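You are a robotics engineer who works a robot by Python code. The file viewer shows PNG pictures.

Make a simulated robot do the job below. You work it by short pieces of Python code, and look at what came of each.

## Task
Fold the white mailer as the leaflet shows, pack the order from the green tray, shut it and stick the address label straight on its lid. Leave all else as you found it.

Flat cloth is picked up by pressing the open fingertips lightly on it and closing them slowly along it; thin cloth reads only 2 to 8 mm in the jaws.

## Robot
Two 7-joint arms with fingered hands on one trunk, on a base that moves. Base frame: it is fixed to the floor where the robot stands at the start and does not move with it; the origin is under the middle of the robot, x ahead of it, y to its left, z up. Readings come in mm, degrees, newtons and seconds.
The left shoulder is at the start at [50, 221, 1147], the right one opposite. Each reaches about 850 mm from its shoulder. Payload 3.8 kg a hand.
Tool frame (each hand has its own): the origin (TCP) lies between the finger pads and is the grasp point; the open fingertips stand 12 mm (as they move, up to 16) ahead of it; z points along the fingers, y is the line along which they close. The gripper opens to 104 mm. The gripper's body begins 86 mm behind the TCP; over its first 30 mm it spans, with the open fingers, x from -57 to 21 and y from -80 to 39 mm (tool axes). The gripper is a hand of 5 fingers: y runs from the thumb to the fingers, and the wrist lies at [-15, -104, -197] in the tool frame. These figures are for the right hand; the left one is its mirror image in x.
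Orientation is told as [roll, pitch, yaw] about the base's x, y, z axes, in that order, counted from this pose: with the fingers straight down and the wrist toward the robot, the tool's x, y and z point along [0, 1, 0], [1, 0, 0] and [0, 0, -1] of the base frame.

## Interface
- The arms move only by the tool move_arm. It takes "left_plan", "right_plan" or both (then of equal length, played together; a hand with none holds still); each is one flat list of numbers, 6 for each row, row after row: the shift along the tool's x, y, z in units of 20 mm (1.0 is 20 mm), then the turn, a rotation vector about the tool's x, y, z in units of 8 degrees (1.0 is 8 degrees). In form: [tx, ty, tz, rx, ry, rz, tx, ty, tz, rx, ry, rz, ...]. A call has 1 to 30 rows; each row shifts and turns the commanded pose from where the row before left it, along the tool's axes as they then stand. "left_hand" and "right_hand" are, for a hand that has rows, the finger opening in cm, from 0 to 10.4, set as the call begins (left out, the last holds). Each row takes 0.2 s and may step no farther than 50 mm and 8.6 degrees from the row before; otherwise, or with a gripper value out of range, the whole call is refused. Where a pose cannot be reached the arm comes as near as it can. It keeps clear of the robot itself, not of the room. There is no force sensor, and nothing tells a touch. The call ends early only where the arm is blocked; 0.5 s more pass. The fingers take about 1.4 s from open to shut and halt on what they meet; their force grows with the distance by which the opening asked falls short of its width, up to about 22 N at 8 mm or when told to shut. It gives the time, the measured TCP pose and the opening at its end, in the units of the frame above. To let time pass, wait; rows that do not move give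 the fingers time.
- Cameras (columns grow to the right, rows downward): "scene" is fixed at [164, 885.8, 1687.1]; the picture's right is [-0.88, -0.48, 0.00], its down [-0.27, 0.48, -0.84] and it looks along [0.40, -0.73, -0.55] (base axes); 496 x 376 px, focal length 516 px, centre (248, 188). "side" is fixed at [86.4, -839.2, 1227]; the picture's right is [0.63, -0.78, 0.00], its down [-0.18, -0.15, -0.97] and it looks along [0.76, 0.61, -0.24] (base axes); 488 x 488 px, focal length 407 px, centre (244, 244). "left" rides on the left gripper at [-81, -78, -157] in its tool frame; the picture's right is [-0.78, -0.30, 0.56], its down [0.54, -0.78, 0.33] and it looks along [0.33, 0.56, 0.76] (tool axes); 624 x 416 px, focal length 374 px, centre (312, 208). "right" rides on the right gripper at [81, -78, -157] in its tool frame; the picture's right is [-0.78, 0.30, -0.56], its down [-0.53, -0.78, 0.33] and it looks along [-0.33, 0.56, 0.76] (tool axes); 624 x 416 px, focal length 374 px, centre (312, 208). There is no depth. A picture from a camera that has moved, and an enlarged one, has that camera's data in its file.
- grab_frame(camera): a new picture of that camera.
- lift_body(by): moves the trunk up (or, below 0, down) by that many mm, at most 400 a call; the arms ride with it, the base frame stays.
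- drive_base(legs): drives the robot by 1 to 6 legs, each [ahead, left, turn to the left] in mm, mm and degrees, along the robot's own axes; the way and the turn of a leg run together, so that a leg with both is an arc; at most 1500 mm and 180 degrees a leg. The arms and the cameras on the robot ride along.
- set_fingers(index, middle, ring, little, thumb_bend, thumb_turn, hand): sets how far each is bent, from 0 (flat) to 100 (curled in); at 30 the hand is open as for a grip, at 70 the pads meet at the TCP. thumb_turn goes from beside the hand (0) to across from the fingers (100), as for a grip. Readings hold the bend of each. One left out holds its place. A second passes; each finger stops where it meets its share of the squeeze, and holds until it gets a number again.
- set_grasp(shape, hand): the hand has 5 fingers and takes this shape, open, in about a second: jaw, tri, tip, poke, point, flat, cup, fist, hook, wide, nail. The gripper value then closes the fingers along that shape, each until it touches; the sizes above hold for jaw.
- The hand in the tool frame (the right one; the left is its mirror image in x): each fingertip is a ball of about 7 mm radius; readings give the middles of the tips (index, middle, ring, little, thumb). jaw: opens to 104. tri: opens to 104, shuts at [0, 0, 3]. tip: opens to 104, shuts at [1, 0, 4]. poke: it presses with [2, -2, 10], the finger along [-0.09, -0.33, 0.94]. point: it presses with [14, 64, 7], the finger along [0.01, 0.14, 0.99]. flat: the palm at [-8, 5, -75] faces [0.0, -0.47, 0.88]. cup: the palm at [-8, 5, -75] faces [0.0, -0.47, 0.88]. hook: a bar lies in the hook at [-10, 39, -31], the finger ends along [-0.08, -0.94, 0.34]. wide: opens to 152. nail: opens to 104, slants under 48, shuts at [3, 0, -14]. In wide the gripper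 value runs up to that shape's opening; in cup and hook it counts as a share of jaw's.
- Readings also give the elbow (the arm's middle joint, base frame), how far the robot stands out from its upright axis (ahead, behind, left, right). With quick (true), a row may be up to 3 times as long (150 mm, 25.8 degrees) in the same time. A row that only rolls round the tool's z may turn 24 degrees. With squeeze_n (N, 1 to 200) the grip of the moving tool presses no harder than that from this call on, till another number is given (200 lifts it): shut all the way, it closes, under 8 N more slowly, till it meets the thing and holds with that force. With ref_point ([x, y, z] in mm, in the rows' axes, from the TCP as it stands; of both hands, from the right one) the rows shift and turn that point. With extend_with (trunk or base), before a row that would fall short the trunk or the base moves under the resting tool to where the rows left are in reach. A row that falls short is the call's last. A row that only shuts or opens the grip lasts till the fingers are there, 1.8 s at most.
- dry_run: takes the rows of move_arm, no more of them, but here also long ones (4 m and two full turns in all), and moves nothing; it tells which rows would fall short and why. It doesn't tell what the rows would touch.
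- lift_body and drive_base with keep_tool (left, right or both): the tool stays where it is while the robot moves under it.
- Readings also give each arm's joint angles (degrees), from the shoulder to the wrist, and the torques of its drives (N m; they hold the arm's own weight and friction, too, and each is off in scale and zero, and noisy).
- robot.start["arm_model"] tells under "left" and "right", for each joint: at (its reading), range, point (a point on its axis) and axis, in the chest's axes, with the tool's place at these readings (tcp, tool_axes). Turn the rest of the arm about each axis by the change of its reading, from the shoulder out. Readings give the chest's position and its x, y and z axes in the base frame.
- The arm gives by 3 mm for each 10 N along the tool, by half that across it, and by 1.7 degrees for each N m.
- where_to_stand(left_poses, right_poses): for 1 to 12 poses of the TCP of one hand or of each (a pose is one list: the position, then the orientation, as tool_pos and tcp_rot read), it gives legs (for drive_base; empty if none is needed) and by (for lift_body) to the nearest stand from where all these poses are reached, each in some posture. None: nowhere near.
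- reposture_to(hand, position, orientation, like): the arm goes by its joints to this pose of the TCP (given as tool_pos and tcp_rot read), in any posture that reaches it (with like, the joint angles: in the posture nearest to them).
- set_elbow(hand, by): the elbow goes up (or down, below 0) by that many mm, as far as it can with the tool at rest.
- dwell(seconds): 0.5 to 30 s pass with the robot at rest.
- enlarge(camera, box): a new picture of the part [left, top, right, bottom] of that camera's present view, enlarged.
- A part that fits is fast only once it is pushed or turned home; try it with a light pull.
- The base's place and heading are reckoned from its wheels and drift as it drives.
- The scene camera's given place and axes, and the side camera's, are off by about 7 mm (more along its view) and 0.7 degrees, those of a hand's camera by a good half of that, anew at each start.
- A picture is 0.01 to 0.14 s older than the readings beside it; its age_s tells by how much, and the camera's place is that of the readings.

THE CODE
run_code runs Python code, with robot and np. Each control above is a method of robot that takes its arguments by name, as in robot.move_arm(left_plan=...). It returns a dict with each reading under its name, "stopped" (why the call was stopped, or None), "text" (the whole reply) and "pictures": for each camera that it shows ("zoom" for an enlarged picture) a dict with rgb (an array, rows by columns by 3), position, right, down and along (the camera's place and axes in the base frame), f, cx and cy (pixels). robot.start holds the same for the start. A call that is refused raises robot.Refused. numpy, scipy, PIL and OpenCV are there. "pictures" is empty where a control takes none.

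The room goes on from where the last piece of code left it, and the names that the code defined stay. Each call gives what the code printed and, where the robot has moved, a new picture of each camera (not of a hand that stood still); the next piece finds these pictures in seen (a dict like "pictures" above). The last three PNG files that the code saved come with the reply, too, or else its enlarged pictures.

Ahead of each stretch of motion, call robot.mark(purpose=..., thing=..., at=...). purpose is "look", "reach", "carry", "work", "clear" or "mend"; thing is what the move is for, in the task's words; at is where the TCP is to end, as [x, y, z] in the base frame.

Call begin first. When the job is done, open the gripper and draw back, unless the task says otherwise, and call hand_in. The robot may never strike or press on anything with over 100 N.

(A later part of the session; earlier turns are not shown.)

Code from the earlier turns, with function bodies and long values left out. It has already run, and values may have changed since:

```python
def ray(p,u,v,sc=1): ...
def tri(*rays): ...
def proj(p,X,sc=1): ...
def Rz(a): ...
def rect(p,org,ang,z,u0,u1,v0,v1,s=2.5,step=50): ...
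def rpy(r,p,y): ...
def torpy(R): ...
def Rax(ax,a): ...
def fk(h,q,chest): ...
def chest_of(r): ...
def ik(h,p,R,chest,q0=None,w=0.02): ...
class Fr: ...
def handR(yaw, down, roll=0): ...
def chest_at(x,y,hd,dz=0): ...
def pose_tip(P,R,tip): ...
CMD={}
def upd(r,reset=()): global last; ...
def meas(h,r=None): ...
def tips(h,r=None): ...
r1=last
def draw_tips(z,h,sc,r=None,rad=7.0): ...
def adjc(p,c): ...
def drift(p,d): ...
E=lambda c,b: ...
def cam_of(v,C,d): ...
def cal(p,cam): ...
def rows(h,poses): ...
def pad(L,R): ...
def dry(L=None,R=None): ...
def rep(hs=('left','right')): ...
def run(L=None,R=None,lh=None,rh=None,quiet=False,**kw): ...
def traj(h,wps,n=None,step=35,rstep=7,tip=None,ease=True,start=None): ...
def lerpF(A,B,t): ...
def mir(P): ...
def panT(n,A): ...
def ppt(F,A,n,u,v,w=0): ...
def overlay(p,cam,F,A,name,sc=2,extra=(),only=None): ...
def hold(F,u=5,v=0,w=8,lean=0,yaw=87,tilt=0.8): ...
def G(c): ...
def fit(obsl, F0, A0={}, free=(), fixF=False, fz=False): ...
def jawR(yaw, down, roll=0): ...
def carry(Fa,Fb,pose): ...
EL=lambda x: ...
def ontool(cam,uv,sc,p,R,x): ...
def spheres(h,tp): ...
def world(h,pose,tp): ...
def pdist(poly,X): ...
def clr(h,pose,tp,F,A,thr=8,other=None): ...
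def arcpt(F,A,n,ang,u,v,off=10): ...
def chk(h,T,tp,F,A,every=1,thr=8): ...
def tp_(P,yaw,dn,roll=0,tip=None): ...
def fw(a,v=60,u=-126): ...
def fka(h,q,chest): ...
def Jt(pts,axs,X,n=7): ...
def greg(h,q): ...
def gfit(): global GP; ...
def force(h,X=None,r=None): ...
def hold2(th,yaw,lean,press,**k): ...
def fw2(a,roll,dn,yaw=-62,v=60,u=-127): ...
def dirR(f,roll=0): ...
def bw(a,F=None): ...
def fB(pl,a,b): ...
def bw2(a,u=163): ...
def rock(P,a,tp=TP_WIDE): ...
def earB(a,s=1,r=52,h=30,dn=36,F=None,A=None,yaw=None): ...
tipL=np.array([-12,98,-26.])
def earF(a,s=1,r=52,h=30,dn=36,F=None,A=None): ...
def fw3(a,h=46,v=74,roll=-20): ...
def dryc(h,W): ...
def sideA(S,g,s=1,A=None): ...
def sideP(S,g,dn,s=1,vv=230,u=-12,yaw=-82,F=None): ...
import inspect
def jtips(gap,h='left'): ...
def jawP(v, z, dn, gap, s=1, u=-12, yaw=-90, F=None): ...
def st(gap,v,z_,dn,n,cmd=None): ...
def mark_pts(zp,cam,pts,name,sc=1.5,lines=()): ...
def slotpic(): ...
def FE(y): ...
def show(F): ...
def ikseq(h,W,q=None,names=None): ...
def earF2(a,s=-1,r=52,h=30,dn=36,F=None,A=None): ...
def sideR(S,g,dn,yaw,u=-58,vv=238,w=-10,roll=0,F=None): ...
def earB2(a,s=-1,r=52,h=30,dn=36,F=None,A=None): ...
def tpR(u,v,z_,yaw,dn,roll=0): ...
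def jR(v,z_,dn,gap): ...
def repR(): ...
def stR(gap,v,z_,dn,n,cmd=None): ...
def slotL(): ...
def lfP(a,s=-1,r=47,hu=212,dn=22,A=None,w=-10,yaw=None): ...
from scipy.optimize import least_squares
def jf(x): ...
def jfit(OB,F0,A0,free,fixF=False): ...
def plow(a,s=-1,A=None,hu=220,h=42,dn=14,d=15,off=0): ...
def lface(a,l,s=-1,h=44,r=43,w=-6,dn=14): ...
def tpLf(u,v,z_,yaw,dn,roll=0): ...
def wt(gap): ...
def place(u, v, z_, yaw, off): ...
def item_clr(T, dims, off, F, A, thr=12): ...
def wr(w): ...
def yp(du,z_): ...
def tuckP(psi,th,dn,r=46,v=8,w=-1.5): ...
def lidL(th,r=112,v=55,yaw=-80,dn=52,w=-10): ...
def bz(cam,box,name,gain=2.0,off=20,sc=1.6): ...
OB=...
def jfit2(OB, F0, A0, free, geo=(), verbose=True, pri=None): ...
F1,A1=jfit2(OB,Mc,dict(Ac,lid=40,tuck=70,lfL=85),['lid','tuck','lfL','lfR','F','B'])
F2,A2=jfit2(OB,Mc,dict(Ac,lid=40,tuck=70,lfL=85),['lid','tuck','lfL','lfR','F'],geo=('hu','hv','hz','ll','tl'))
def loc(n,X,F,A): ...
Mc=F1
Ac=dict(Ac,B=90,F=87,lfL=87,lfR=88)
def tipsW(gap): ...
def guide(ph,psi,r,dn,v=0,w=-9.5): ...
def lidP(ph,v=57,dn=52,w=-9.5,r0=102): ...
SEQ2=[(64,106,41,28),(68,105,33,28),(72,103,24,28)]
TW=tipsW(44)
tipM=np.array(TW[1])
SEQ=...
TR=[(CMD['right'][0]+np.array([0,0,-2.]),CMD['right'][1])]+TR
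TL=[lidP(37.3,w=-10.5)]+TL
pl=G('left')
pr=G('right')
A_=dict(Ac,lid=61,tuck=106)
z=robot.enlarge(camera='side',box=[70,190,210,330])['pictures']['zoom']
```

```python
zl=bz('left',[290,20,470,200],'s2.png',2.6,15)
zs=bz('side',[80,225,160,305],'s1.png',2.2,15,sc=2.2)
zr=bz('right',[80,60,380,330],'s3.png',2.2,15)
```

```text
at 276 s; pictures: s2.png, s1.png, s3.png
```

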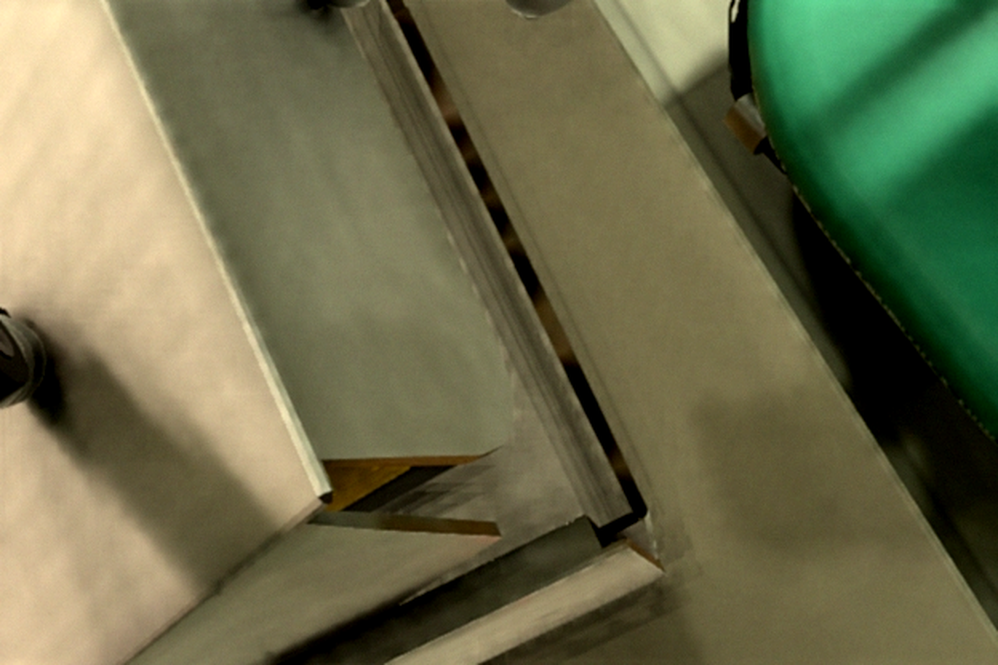

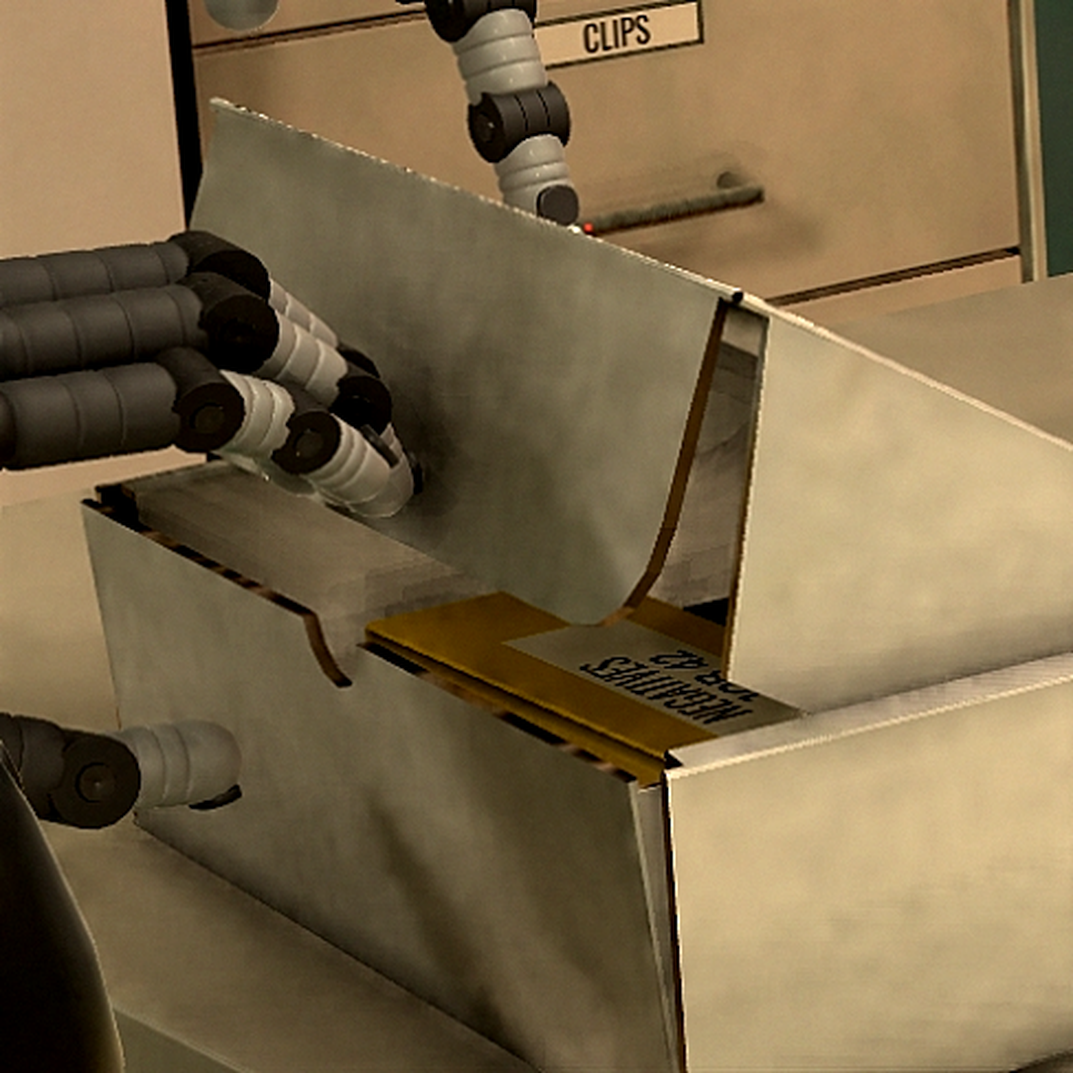

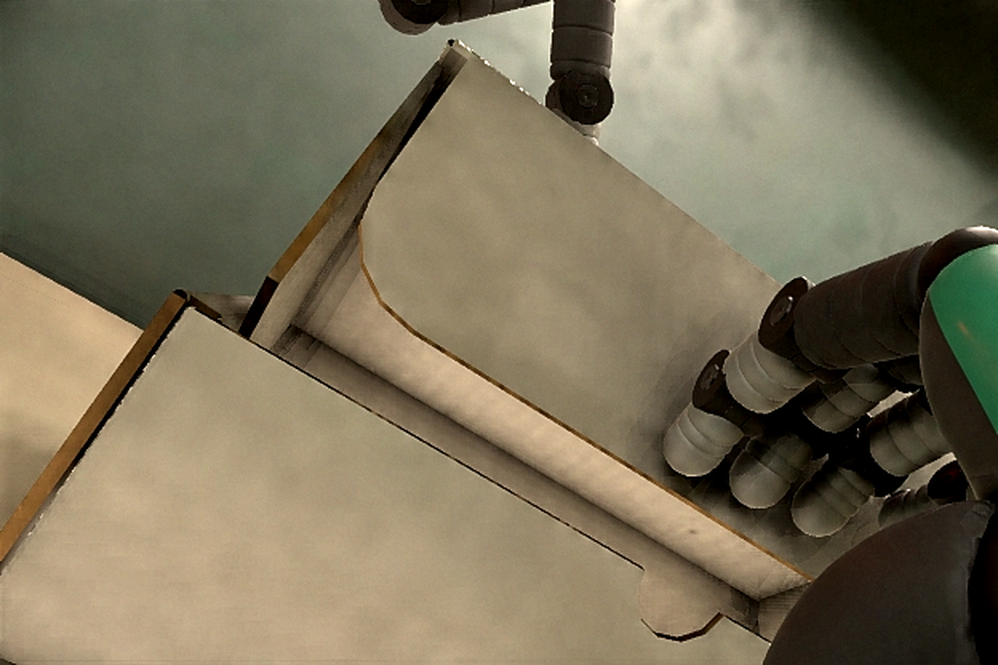

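```python
def fing(u,z,dn=28,v=0): return pose_tip(Mc.p(u,v,z),jawR(Mc.ang,dn),tipM)
TL=[lidP(p) for p in (63,66,69,72,74.5)]
TR=[fing(-72,94.5),fing(-72.3,92),fing(-72.8,89.5),fing(-73.8,87.5),fing(-75.5,86.5)]
for g in TR: print([x for x in clr('right',g,last['right_fingertips'],Mc,dict(Ac,lid=66,tuck=106),12) if 'tuck' not in x])
r=run(L=TL,R=TR)
print(force('right',tipM),force('left',tipL))
zs=bz('side',[80,225,190,325],'s1.png',2.0,15,sc=2.0)
zl=bz('left',[230,20,470,260],'s2.png',2.2,15)
zr=bz('right',[0,40,400,400],'s3.png',2.0,15)
```

```text
[]
[]
['F:index_tip 10']
['F:index_tip 8', 'F:ring_tip 12']
['F:index_tip 7', 'F:middle_tip 12', 'F:ring_tip 10']
t 277.1 chest [204.1, 6.9, 1283.7]
left pos [692.4 167.5 975.1] rpy [ -0.3  23.7 -90.3] err [ 4.3 -2.1  1.8] [-0.3  0.3  0.6] gap 111.5 
   q [55.4, 35.2, -54.5, 90.8, 70.6, -92.4, -46.8] tq [13.86, -0.61, 4.34, 3.2, 0.2, -0.66, -0.25] elb [448.7, 380.4, 1147.3] 
   tips [[-13.8, 97.1, -25.9], [10.1, -7.7, -58.3], [23.0, -9.7, -63.3], [36.2, -9.6, -66.7], [-0.3, -25.1, 3.1]]
right pos [595.   35.1 915.7] rpy [ -0.1 -62.2  -8.1] err [0.4 0.4 0.5] [-0.1 -0.2 -0.1] gap 45.2 
   q [16.4, 15.9, -85.2, 93.5, -82.6, -93.1, 100.3] tq [4.08, -0.92, 5.72, 6.11, -0.6, -0.34, -0.13] elb [326.2, -262.9, 1005.5] 
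   tips [[5.2, 31.3, 3.9], [-11.1, 29.4, 3.6], [-28.0, 29.6, 0.2], [-42.2, 31.9, -12.2], [0.7, -30.1, 2.8]]
[ 0.7 -1.  -0.6] [-1.4  0.5 -1.6]
at 277 s; pictures: scene, right, left, side, s1.png, s2.png, s3.png
```

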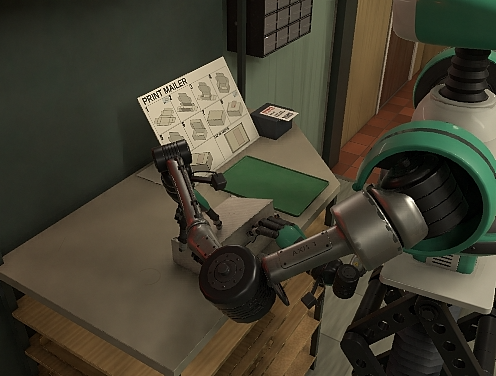

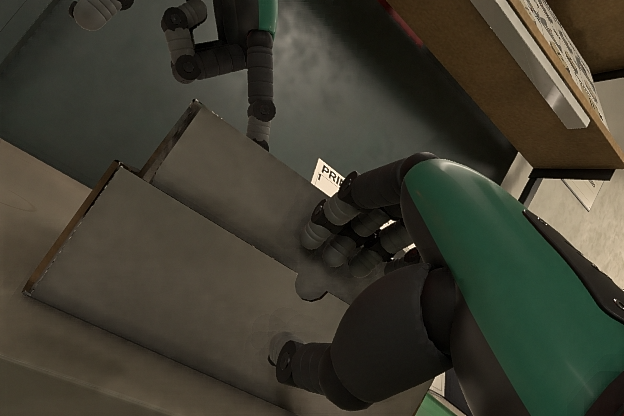

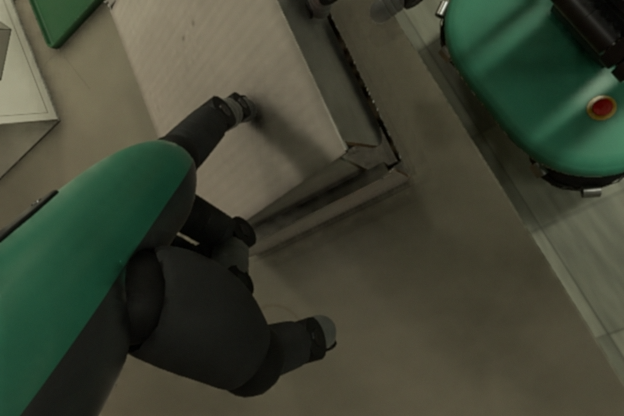

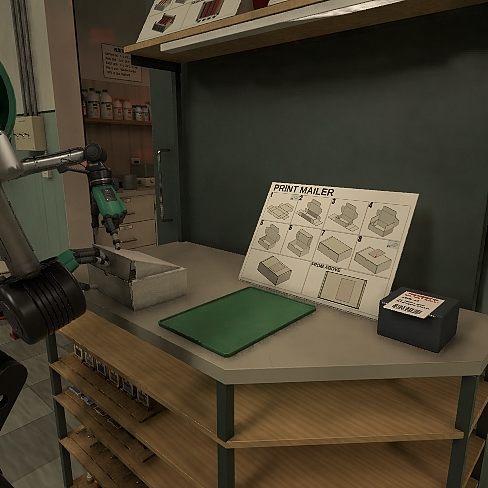

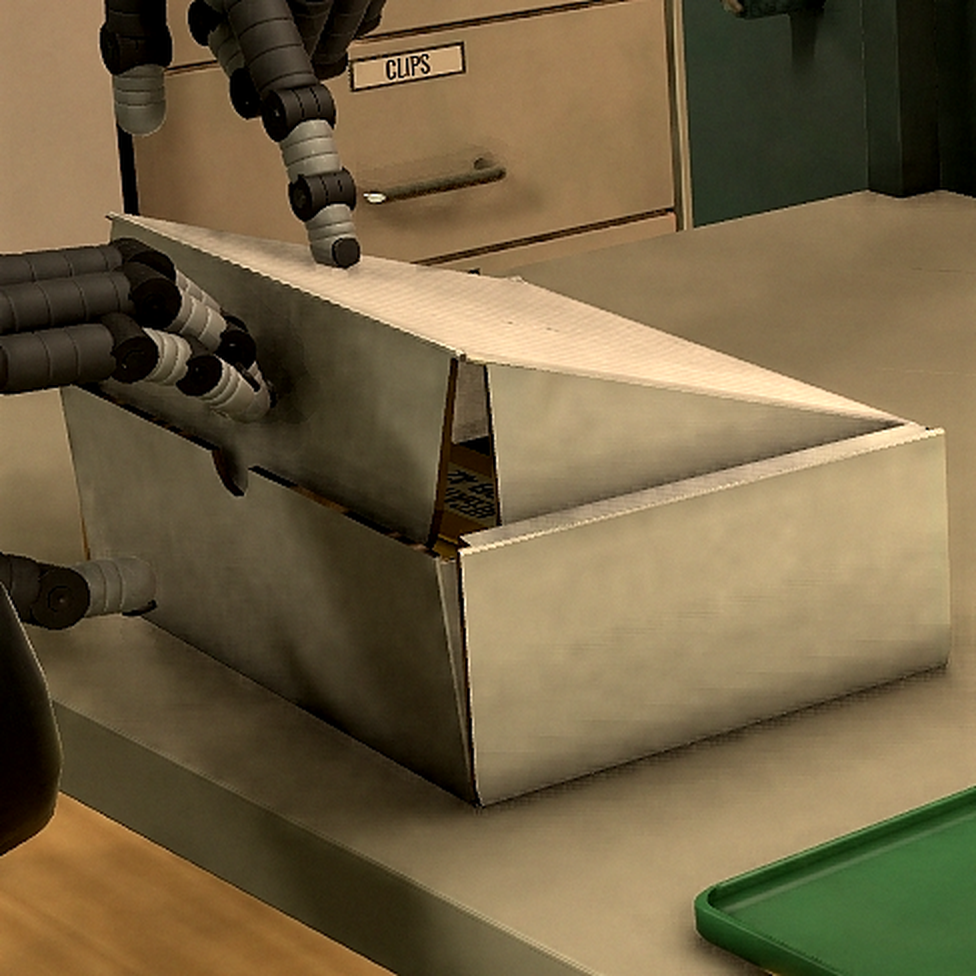

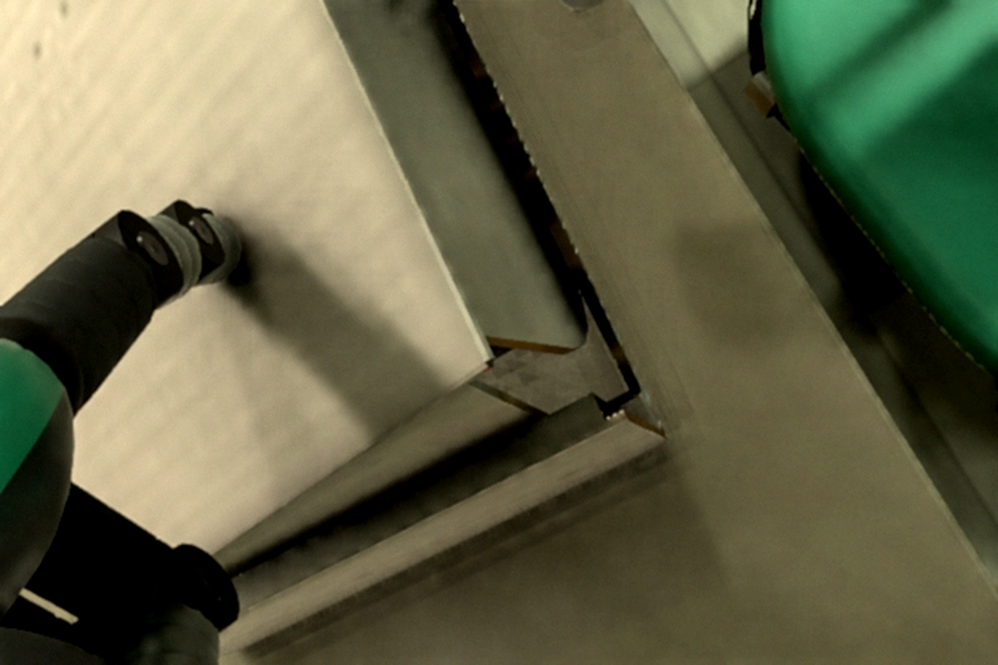

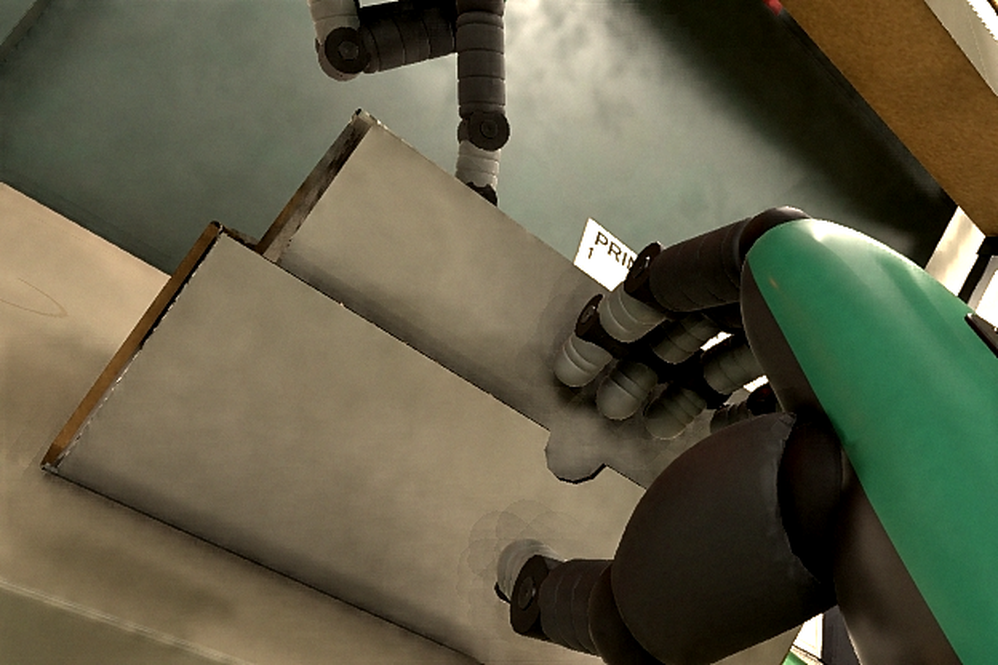

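```python
robot.mark(purpose='work',thing='mailer lid',at=[float(x) for x in lidP(94.5,dn=60)[0]])
PH=[75.5,78,81.5,85,88.5,91.5,93.5,94.5]
TL=[lidP(p,dn=52+8*(i+1)/8) for i,p in enumerate(PH)]
TR=traj('right',[fing(-95,92),fing(-135,118,dn=28,v=-15)],n=8)
dry(TL,TR)
r=run(L=TL,R=TR)
print(force('left',tipL), Mc.inv(tips('left')[0]))
zs=bz('side',[80,225,190,325],'s1.png',2.0,15,sc=2.0)
zl=bz('left',[150,0,470,300],'s2.png',1.8,15)
zr=bz('right',[0,40,400,400],'s3.png',2.0,15)
```

```text
8 rows: every row is in reach
left fingertips at the last pose, as now bent (base frame): [[672.0, 69.0, 925.0], [697.0, 141.0, 1008.0], [711.0, 140.0, 1013.0], [723.0, 138.0, 1017.0], [687.0, 188.0, 965.0]]
right fingertips at the last pose, as now bent (base frame): [[552.0, 32.0, 972.0], [550.0, 15.0, 971.0], [544.0, -1.0, 974.0], [533.0, -14.0, 981.0], [523.0, 30.0, 920.0]]
t 280.0 chest [203.9, 6.8, 1283.7]
left pos [687.  165.4 954.8] rpy [  0.   32.  -90.6] err [ 3.  -1.6  0.9] [ 0.  -0.   0.2] gap 113.6 
   q [56.4, 32.2, -59.9, 90.2, 64.0, -94.8, -43.6] tq [15.19, -0.91, 5.67, 3.31, -0.06, -0.27, -0.17] elb [460.5, 368.2, 1145.7] 
   tips [[-13.2, 98.8, -27.9], [10.1, -7.7, -58.3], [23.0, -9.7, -63.3], [36.2, -9.6, -66.7], [-0.3, -25.1, 3.1]]
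right pos [533.7  29.9 948.5] rpy [ -0.1 -62.2  -8.1] err [0.1 1.7 1.8] [-0.1 -0.2 -0.1] gap 44.2 
   q [11.7, 19.1, -88.8, 104.4, -88.4, -98.0, 93.2] tq [3.29, -0.11, 5.11, 5.96, -0.61, -0.1, -0.06] elb [298.8, -277.3, 999.1] 
   tips [[6.0, 29.3, 3.9], [-11.1, 29.4, 3.6], [-28.0, 29.6, 0.2], [-42.2, 31.9, -12.2], [0.7, -30.1, 2.8]]
[0.4 0.6 0.6] [-19.4  54.1  73.1]
at 280 s; pictures: scene, right, left, side, s1.png, s2.png, s3.png
```

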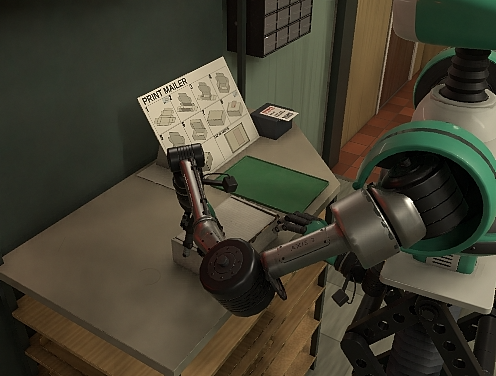

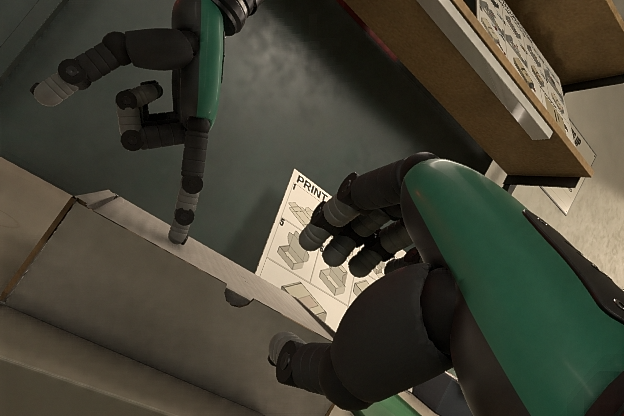

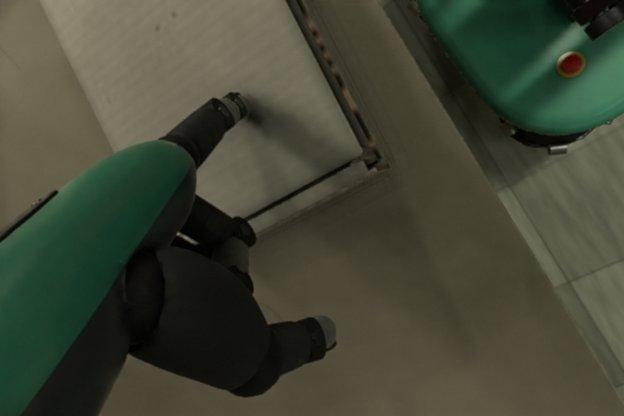

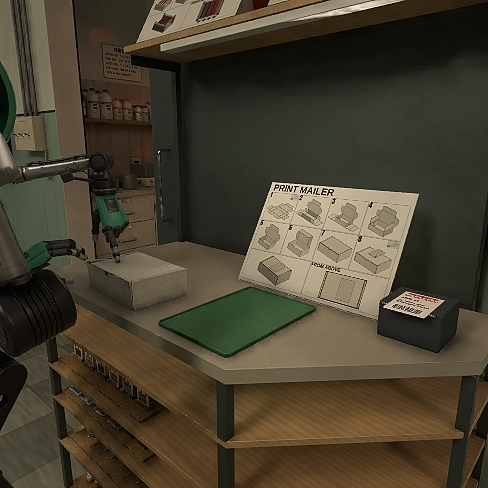

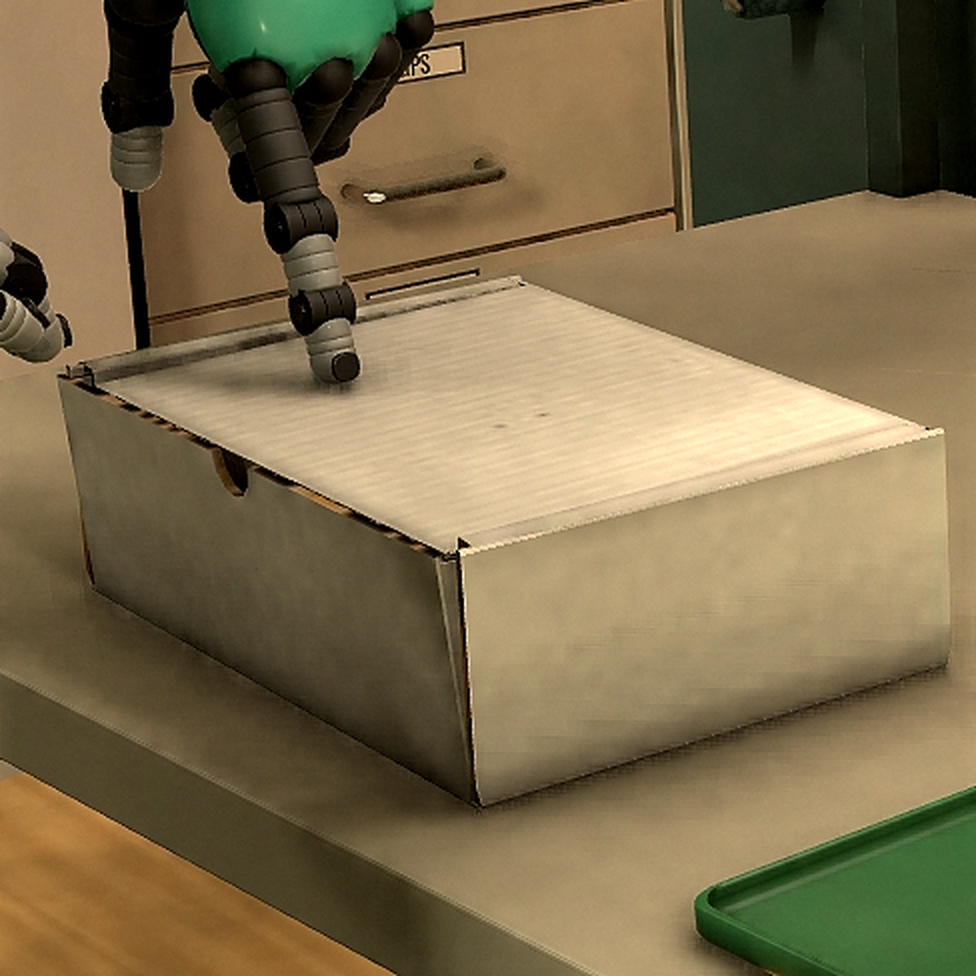

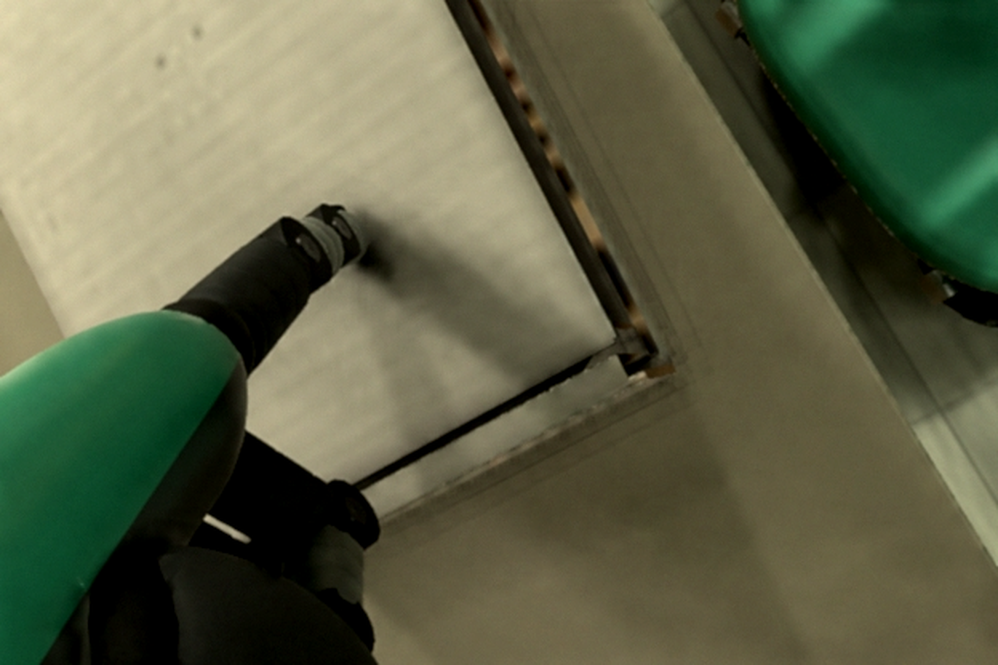

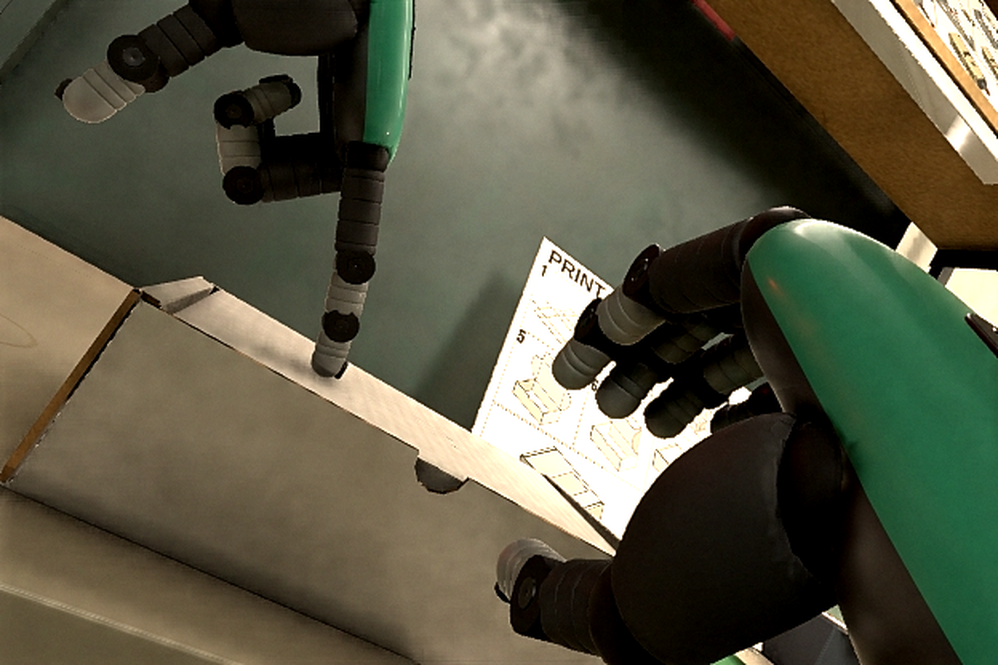

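```python
zsl=bz('side',[370,280,466,360],'s1.png',1.4,5,sc=2.1)
zcl=bz('scene',[245,95,305,145],'s2.png',1.3,5,sc=2.0)
print(zsl['rgb'].shape,zcl['rgb'].shape)
```

```text
(488, 488, 3) (376, 496, 3)
at 280 s; pictures: s1.png, s2.png
```

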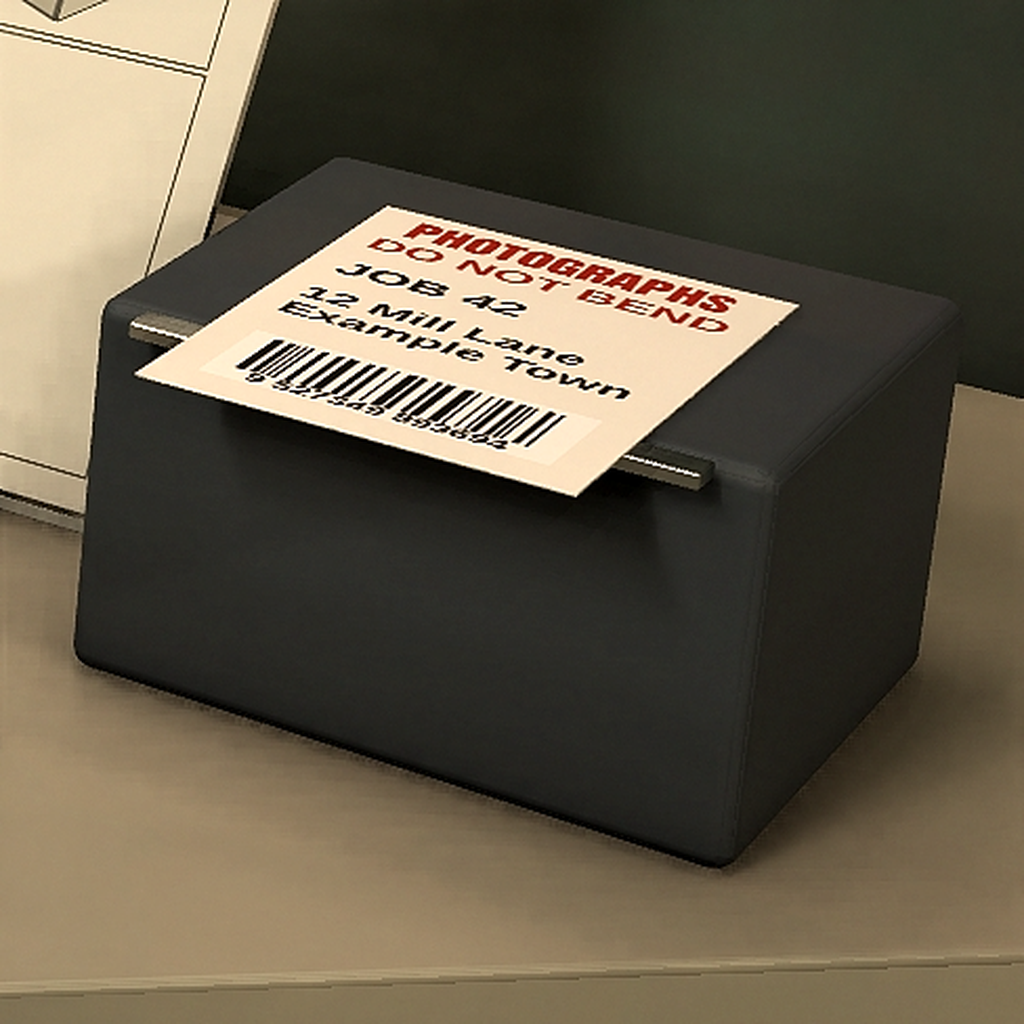

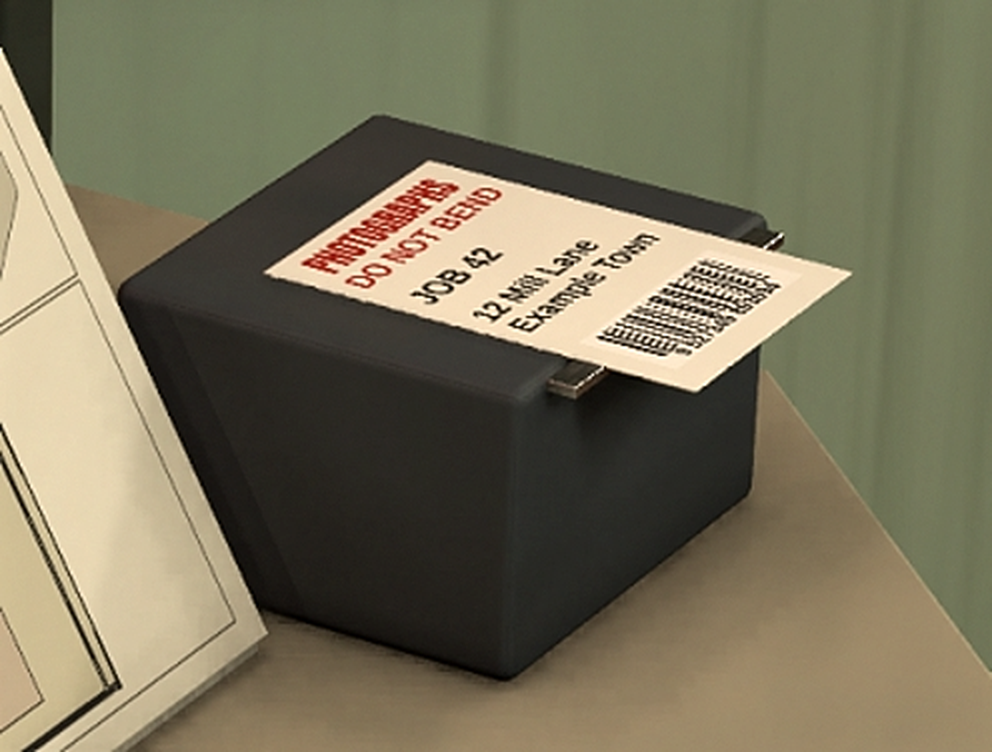

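```python
S_=cal(zsl,'side'); C_=cal(zcl,'scene')
LB={'FL':((134,375),(697,392)),'FR':((577,496),(852,272)),'BL':((388,206),(265,274)),'BR':((799,304),(430,161)),'barL':((131,329),(575,389)),'barR':((699,479),(782,235)),'dFLb':((80,660),(510,678)),'dFRb':((725,865),(750,495))}
LP={}
for k,(a,b) in LB.items():
    X,e=tri(ray(S_,*a,2.1),ray(C_,*b,2.0)); LP[k]=X; print(k,X.round(1),np.round(e,1))
for a,b in(('FL','FR'),('BL','BR'),('FL','BL'),('FR','BR'),('barL','barR')):
    d=LP[b]-LP[a]; print(a,b,np.linalg.norm(d).round(1),np.degrees(np.arctan2(d[1],d[0])).round(1))
```

```text
FL [ 807.1 -588.2  926.2] [0.5 0.5]
FR [ 803.  -664.1  926.3] [0.6 0.6]
BL [ 920.9 -595.2  926.3] [0.2 0.2]
BR [ 916.2 -670.8  926.6] [0.3 0.3]
barL [ 832.6 -578.2  924.6] [0.8 0.8]
barR [ 826.6 -677.1  924.9] [0.7 0.7]
dFLb [ 842.1 -570.7  852.5] [0.5 0.5]
dFRb [ 835.  -686.5  852.3] [0.3 0.3]
FL FR 76.1 -93.1
BL BR 75.8 -93.6
FL BL 114.0 -3.5
FR BR 113.4 -3.4
barL barR 99.1 -93.4
at 280 s; pictures: none, as the robot has not moved
```

```python
LF=(LP['FL']+LP['FR'])/2; LB_=(LP['BL']+LP['BR'])/2; Lang=np.degrees(np.arctan2(*(LB_-LF)[[1,0]])); print(LF,Lang)
Ld=Rz(Lang)@np.array([1.,0,0])
def labG(d,dn=16,dz=0,dy=0): return pose_tip(LF+Ld*d+np.array([0,dy,dz]),jawR(Lang,dn),np.array([0,0,3.]))
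P=lambda w:[float(a) for a in np.r_[w[0],torpy(w[1])]]
plc=pose_tip(Mc.p(-42,-20.5,92),jawR(Mc.ang,16),np.array([0,0,3.]))
lp1=tpLf(52,-20,80,-82,55); lp2=tpLf(-45,-40,78,-82,60)
print(robot.where_to_stand(right_poses=[P(labG(12)),P(labG(-50)),P(labG(-30,dz=40)),P(plc)],left_poses=[P(lp1),P(lp2)])['text'])
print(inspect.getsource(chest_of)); print({k:v for k,v in last.items() if 'chest' in k})
print({k:v for k,v in robot.start.items() if 'chest' in k})
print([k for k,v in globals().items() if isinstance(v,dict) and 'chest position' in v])
```

```text
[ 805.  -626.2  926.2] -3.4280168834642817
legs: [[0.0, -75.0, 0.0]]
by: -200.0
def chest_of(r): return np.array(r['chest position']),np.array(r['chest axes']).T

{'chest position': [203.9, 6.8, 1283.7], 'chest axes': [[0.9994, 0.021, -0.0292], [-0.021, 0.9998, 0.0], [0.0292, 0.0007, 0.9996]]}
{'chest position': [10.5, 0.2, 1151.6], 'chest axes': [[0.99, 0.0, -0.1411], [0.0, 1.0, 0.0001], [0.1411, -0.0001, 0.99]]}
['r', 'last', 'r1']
at 280 s; pictures: scene, side
```

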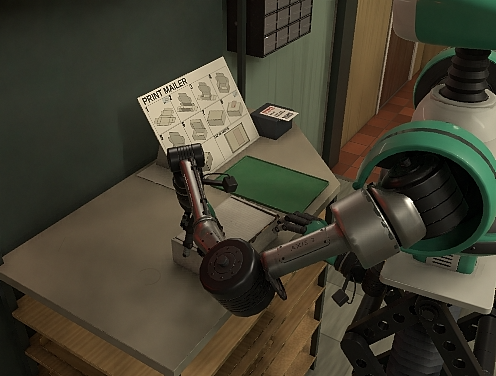

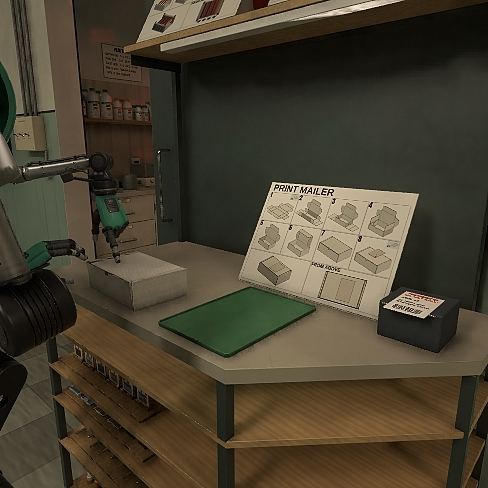

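```python
def labG(d,dn=16,dz=0,dy=0,dh=0): return pose_tip(LF+Ld*d+np.array([0,dy,dz]),jawR(Lang+dh,dn),np.array([0,0,3.]))
def plcG(dn,dh=0,z=92): return pose_tip(Mc.p(-42,-20.5,z),jawR(Mc.ang+dh,dn),np.array([0,0,3.]))
print(r1['chest position'],r1['chest axes'],r1.get('t'))
for dn,dh in[(16,0),(22,0),(20,-10),(28,0)]:
    a=robot.where_to_stand(right_poses=[P(labG(12,dn,dh=dh)),P(labG(-40,dn,dh=dh))])['text'].replace('\n',' ')
    b=robot.where_to_stand(right_poses=[P(labG(12,dn,dh=dh)),P(labG(-40,dn,dh=dh)),P(plcG(dn,dh))],left_poses=[P(lp1),P(lp2)])['text'].replace('\n',' ')
    print(dn,dh,a,'|',b)
def chest_at(z,dy=0):
    pit=np.interp(z,[1050,1151.6,1283.7],[12.5,8.1,1.67]); xo=np.interp(z,[1050,1151.6,1283.7],[28,10.5,-20.6])
    return np.array([224.5+xo,8+dy,z]),Rz(1.2)@Rax([0,1,0],pit)
for z in(1135,1105,1084):
    ch=chest_at(z); print('z',z)
    ikseq('right',[labG(12,20),labG(-40,20)],q=[50,35,-20,50,-20,-80,20]); ikseq('right',[plcG(20)])
    ikseq('left',[lp1,lp2])
```

```text
[204.2, 315.4, 1152.4] [[0.9798, -0.1416, -0.1413], [0.1429, 0.9897, -0.0007], [0.14, -0.0195, 0.99]] 2.8
16 0 legs: [] by: -300.0 | legs: [[0.0, -75.0, 0.0]] by: -200.0
22 0 legs: [] by: -300.0 | legs: [[0.0, -75.0, 0.0]] by: -200.0
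20 -10 legs: [] by: -200.0 | legs: [] by: -200.0
28 0 legs: [] by: -300.0 | legs: [[0.0, -75.0, 0.0]] by: -200.0
z 1135
0 [ 814. -627.  927.] [12. 52. 13. 59.  1. 36. 51.] err 0.0 sw 569
1 [ 762. -624.  927.] [-4. 50. 26. 71.  2. 35. 52.] err 0.0 sw 540
0 [637.  -3. 946.] [ 26.  26. -77. 125. -84. -89.  77.] err 0.0 sw 338
0 [745.  83. 954.] [  79.   17.  -53.   81.   71. -108.  -38.] err 0.0 sw 511
1 [646.  74. 961.] [  76.   23.  -56.  104.   76. -113.  -19.] err 0.0 sw 428
z 1105
0 [ 814. -627.  927.] [ 9. 53. 17. 65. -0. 32. 54.] err 0.0 sw 555
1 [ 762. -624.  927.] [-7. 51. 30. 76. -0. 31. 56.] err 0.0 sw 525
0 [637.  -3. 946.] [ 28.  24. -76. 130. -83. -88.  71.] err 0.0 sw 317
0 [745.  83. 954.] [  83.   17.  -51.   81.   72. -111.  -36.] err 0.0 sw 510
1 [646.  74. 961.] [  84.   23.  -58.  104.   82. -113.  -17.] err 0.0 sw 429
z 1084
0 [ 814. -627.  927.] [ 7. 55. 20. 69. -1. 29. 56.] err 0.0 sw 545
1 [ 762. -624.  927.] [-9. 52. 34. 79. -1. 29. 59.] err 0.0 sw 516
0 [637.  -3. 946.] [ 29.  23. -75. 133. -82. -88.  67.] err 0.0 sw 304
0 [745.  83. 954.] [  86.   16.  -50.   81.   74. -113.  -35.] err 0.0 sw 510
1 [646.  74. 961.] [  89.   24.  -59.  104.   86. -113.  -15.] err 0.0 sw 431
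at 280 s; pictures: scene, side
```

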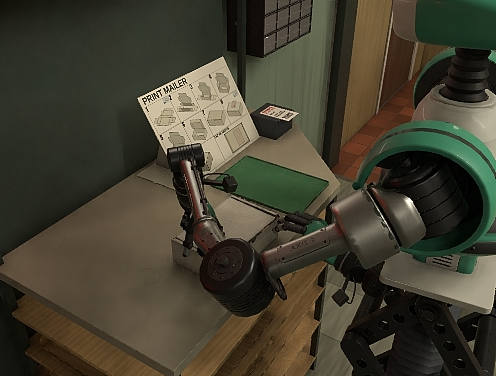

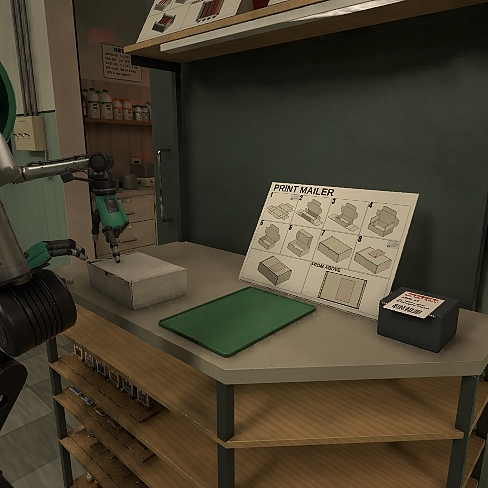

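```python
ch=chest_of(last); q0=np.array(last['right_joint angles'])
pre=labG(-50,20,dz=150)
q1,e,pts=ik('right',*pre,ch,[-4,50,26,71,2,35,52]); print(pre[0],q1.round(0),e,np.linalg.norm(pts[5]-pts[1]))
def simq(q0,q1,n=12):
    for s in np.linspace(0,1,n+1):
        q=q0+(q1-q0)*s; p,R,pts=fk('right',q,ch)
        X,rad,N=world('right',(p,R),jtips(104,'right'))
        i=(X[:,2]-rad).argmin()
        print(round(s,2),p.round(0),torpy(R).round(0),'low',N[i],X[i].round(0),'elb',pts[3].round(0),clr('right',(p,R),jtips(104,'right'),Mc,dict(Ac,lid=91,tuck=88),40))
simq(q0,q1)
```

```text
[ 752.3 -623.  1077.3] [-4. 50. 21. 66. -0. 35. 51.] 0.001473674794203602 552.319850272171
0.0 [533.  28. 948.] [ -0. -62.  -8.] low thumb_tip [508.  32. 894.] elb [ 300. -280. 1002.] []
0.08 [584.   3. 903.] [-16. -55.   6.] low thumb_tip [552.  -0. 852.] elb [ 298. -293. 1005.] ['F:index 24', 'F:index_tip 22', 'F:middle 30', 'F:middle_tip 25', 'F:ring 32', 'F:ring_tip 28', 'F:little_tip 36', 'lid:index 24', 'lid:index_tip 19', 'lid:middle 29', 'lid:middle_tip 21', 'lid:ring 33', 'lid:ring_tip 26', 'lid:little_tip 38', 'tuck:index 26', 'tuck:index_tip 22', 'tuck:middle 31', 'tuck:middle_tip 24', 'tuck:ring 34', 'tuck:ring_tip 29', 'tuck:little_tip 39', 'TABLE:thumb_tip 13']
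0.17 [629. -35. 858.] [-23. -47.  11.] low thumb_tip [590. -43. 813.] elb [ 296. -307. 1009.] ['base:index_tip 37', 'base:thumb 17', 'base:thumb_tip 31', 'F:index -8', 'F:middle -11', 'F:ring -4', 'F:little 6', 'F:thumb 17', 'F:thumb_tip 32', 'F:palm -2', 'lid:index -11', 'lid:index_tip 16', 'lid:middle -7', 'lid:middle_tip 12', 'lid:ring -8', 'lid:ring_tip 5', 'lid:little -3', 'lid:little_tip -7', 'lid:palm 6', 'tuck:index -11', 'tuck:middle -4', 'tuck:ring 2', 'tuck:little 10', 'tuck:thumb 20', 'tuck:thumb_tip 34', 'tuck:palm 5', 'eFR:little 29', 'eFR:little_tip 29', 'eFR:palm 30', 'lfR:ring 33', 'lfR:ring_tip 33', 'lfR:little 21', 'lfR:little_tip 20', 'lfR:palm 33', 'SR:little 31', 'SR:little_tip 31', 'SR:palm 33', 'stR:ring 36', 'stR:ring_tip 38', 'stR:little 23', 'stR:little_tip 23', 'stR:palm 28', 'IR:ring 35', 'IR:ring_tip 34', 'IR:little 22', 'IR:little_tip 21', 'IR:palm 28', 'TABLE:thumb -12']
0.25 [666. -83. 819.] [-25. -39.  13.] low thumb_tip [622. -94. 780.] elb [ 293. -321. 1013.] ['base:index -2', 'base:index_tip -8', 'base:middle 6', 'base:middle_tip -3', 'base:ring 13', 'base:ring_tip 6', 'base:little 27', 'base:little_tip 22', 'base:thumb -12', 'base:palm 11', 'base:wrist 38', 'F:index 33', 'F:middle 38', 'F:ring 35', 'F:little 31', 'F:thumb -12', 'F:palm -14', 'F:wrist 23', 'B:index 32', 'B:index_tip 26', 'B:middle 28', 'B:middle_tip 25', 'B:ring 30', 'B:ring_tip 25', 'B:little_tip 39', 'lid:index 29', 'lid:middle 19', 'lid:ring 14', 'lid:little 7', 'lid:little_tip 34', 'lid:thumb 32', 'lid:palm 6', 'lid:wrist 35', 'tuck:index 29', 'tuck:middle 33', 'tuck:ring 30', 'tuck:little 28', 'tuck:thumb -9', 'tuck:palm -17', 'tuck:wrist 28', 'eBR:index 34', 'eBR:index_tip 32', 'eBR:middle 18', 'eBR:middle_tip 16', 'eBR:ring 3', 'eBR:ring_tip 1', 'eBR:little -9',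 'eBR:little_tip -7', 'eBR:palm 34', 'eFR:index 37', 'eFR:middle 19', 'eFR:ring 2', 'eFR:ring_tip 39', 'eFR:little -12', 'eFR:little_tip 25', 'eFR:thumb 11', 'eFR:palm -17', 'eFR:wrist 26', 'lfR:index 29', 'lfR:index_tip 32', 'lfR:middle 12', 'lfR:middle_tip 17', 'lfR:ring -5', 'lfR:ring_tip 3', 'lfR:little -5', 'lfR:little_tip 0', 'lfR:thumb 26', 'lfR:palm -10', 'SR:index 36', 'SR:index_tip 35', 'SR:middle 21', 'SR:middle_tip 18', 'SR:ring 5', 'SR:ring_tip 4', 'SR:little -10', 'SR:little_tip -7', 'SR:thumb 13', 'SR:palm -14', 'SR:wrist 28', 'stR:middle 33', 'stR:ring 19', 'stR:little 8', 'stR:little_tip 34', 'stR:palm 7', 'stR:wrist 37', 'IR:index 27', 'IR:index_tip 25', 'IR:middle 11', 'IR:middle_tip 9', 'IR:ring -4', 'IR:ring_tip -6', 'IR:little -6', 'IR:little_tip -0', 'IR:thumb 7', 'IR:palm -11', 'IR:wrist 31', 'TABLE:thumb -16']
0.33 [ 696. -138.  789.] [-24. -32.  12.] low thumb_tip [ 648. -150.  755.] elb [ 291. -335. 1019.] ['base:index -12', 'base:index_tip 29', 'base:middle 4', 'base:middle_tip 31', 'base:ring 21', 'base:ring_tip 36', 'base:little 38', 'base:thumb -9', 'base:palm -14', 'base:wrist 3', 'F:thumb 11', 'F:palm -3', 'F:wrist -4', 'B:index 11', 'B:index_tip 31', 'B:middle 9', 'B:middle_tip 34', 'B:ring 26', 'B:ring_tip 39', 'lid:wrist 23', 'tuck:thumb 22', 'tuck:palm 12', 'tuck:wrist 10', 'eBR:index -7', 'eBR:index_tip 34', 'eBR:middle 3', 'eBR:middle_tip 36', 'eBR:ring 20', 'eBR:ring_tip 40', 'eBR:little 35', 'eBR:thumb 34', 'eBR:palm -6', 'eFR:index 10', 'eFR:middle 17', 'eFR:ring 28', 'eFR:little 39', 'eFR:thumb -6', 'eFR:palm -10', 'eFR:wrist -5', 'lfR:index -1', 'lfR:middle 12', 'lfR:ring 27', 'lfR:thumb 1', 'lfR:palm -4', 'lfR:wrist 17', 'SR:index -8', 'SR:index_tip 30', 'SR:middle 0', 'SR:middle_tip 31', 'SR:ring 18', 'SR:ring_tip 35', 'SR:little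 33', 'SR:little_tip 39', 'SR:thumb -10', 'SR:palm -15', 'SR:wrist -7', 'stR:wrist 20', 'IR:index -4', 'IR:index_tip 38', 'IR:middle 10', 'IR:ring 27', 'IR:thumb -1', 'IR:palm -5', 'IR:wrist 5', 'TABLE:thumb -18']
0.42 [ 720. -197.  771.] [-21. -28.  10.] low thumb_tip [ 669. -207.  741.] elb [ 288. -349. 1026.] ['base:cam 11', 'F:cam 10', 'tuck:cam 18', 'eFR:cam 13', 'SR:cam 11', 'IR:cam 18', 'TABLE:wrist -21']
0.5 [ 739. -257.  766.] [-17. -26.   8.] low thumb_tip [ 687. -266.  738.] elb [ 285. -364. 1033.] ['base:cam 30', 'F:cam 32', 'eFR:cam 31', 'SR:cam 28', 'IR:cam 39', 'TABLE:cam -23']
0.58 [ 756. -318.  778.] [-13. -27.   6.] low thumb_tip [ 705. -324.  749.] elb [ 281. -378. 1042.] ['TABLE:thumb -18']
0.67 [ 771. -379.  806.] [ -8. -30.   4.] low thumb_tip [ 721. -383.  773.] elb [ 278. -392. 1052.] ['TABLE:thumb -15']
0.75 [ 782. -441.  851.] [ -4. -37.   1.] low thumb_tip [ 735. -442.  813.] elb [ 274. -406. 1063.] ['TABLE:thumb -11']
0.83 [ 785. -503.  913.] [ -1. -46.  -1.] low thumb_tip [ 745. -503.  868.] elb [ 270. -419. 1074.] ['TABLE:thumb_tip 11']
0.92 [ 777. -565.  989.] [  1. -57.  -3.] low thumb_tip [ 746. -563.  938.] elb [ 266. -431. 1087.] []
1.0 [ 752. -623. 1077.] [  0. -70.  -3.] low wrist [ 531. -625. 1047.] elb [ 262. -442. 1100.] []
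at 280 s; pictures: none, as the robot has not moved
```

```python
def jp(x,y,z,yaw,dn): return (np.array([x,y,z],float),jawR(yaw,dn))
for dnm in(28,35,42,50,60):
    W=[jp(570,-110,990,-8,(28+dnm)/2+2),jp(650,-300,1040,-6,dnm),jp(715,-480,1065,-5,dnm-4),pre]
    T=traj('right',W,step=42)
    print(dnm,len(T),end=' '); r_=robot.dry_run(right_plan=rows('right',T)); print(r_['text'].split('\n')[0][:400])
```

```text
28 18 right hand would fall short: row 16, 17, 18 (row 16: joint 7 at its end (1 is at the shoulder); short by 40.0 mm and 1.0 degrees; another posture of the arm reaches the last pose; with extend_with the robot looks for a place from which the rows are in reach)
35 18 right hand would fall short: row 16, 17, 18 (row 16: joint 7 at its end (1 is at the shoulder); short by 40.0 mm and 3.0 degrees; another posture of the arm reaches the last pose; with extend_with the robot looks for a place from which the rows are in reach)
42 18 right hand would fall short: row 16, 17, 18 (row 16: joint 7 at its end (1 is at the shoulder); short by 37.0 mm and 5.0 degrees; another posture of the arm reaches the last pose; with extend_with the robot looks for a place from which the rows are in reach)
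50 18 right hand would fall short: row 7, 8 (row 7: joint 4 at its end (1 is at the shoulder); short by 32.0 mm and 2.0 degrees; another posture of the arm reaches the last pose; with extend_with the robot looks for a place from which the rows are in reach)
60 20 right hand would fall short: row 6, 7, 8, 9, 10, 11, 12 (row 6: joint 4 at its end (1 is at the shoulder); short by 29.0 mm and 2.0 degrees; another posture of the arm reaches the last pose; with extend_with the robot looks for a place from which the rows are in reach)
at 280 s; pictures: scene, side
```

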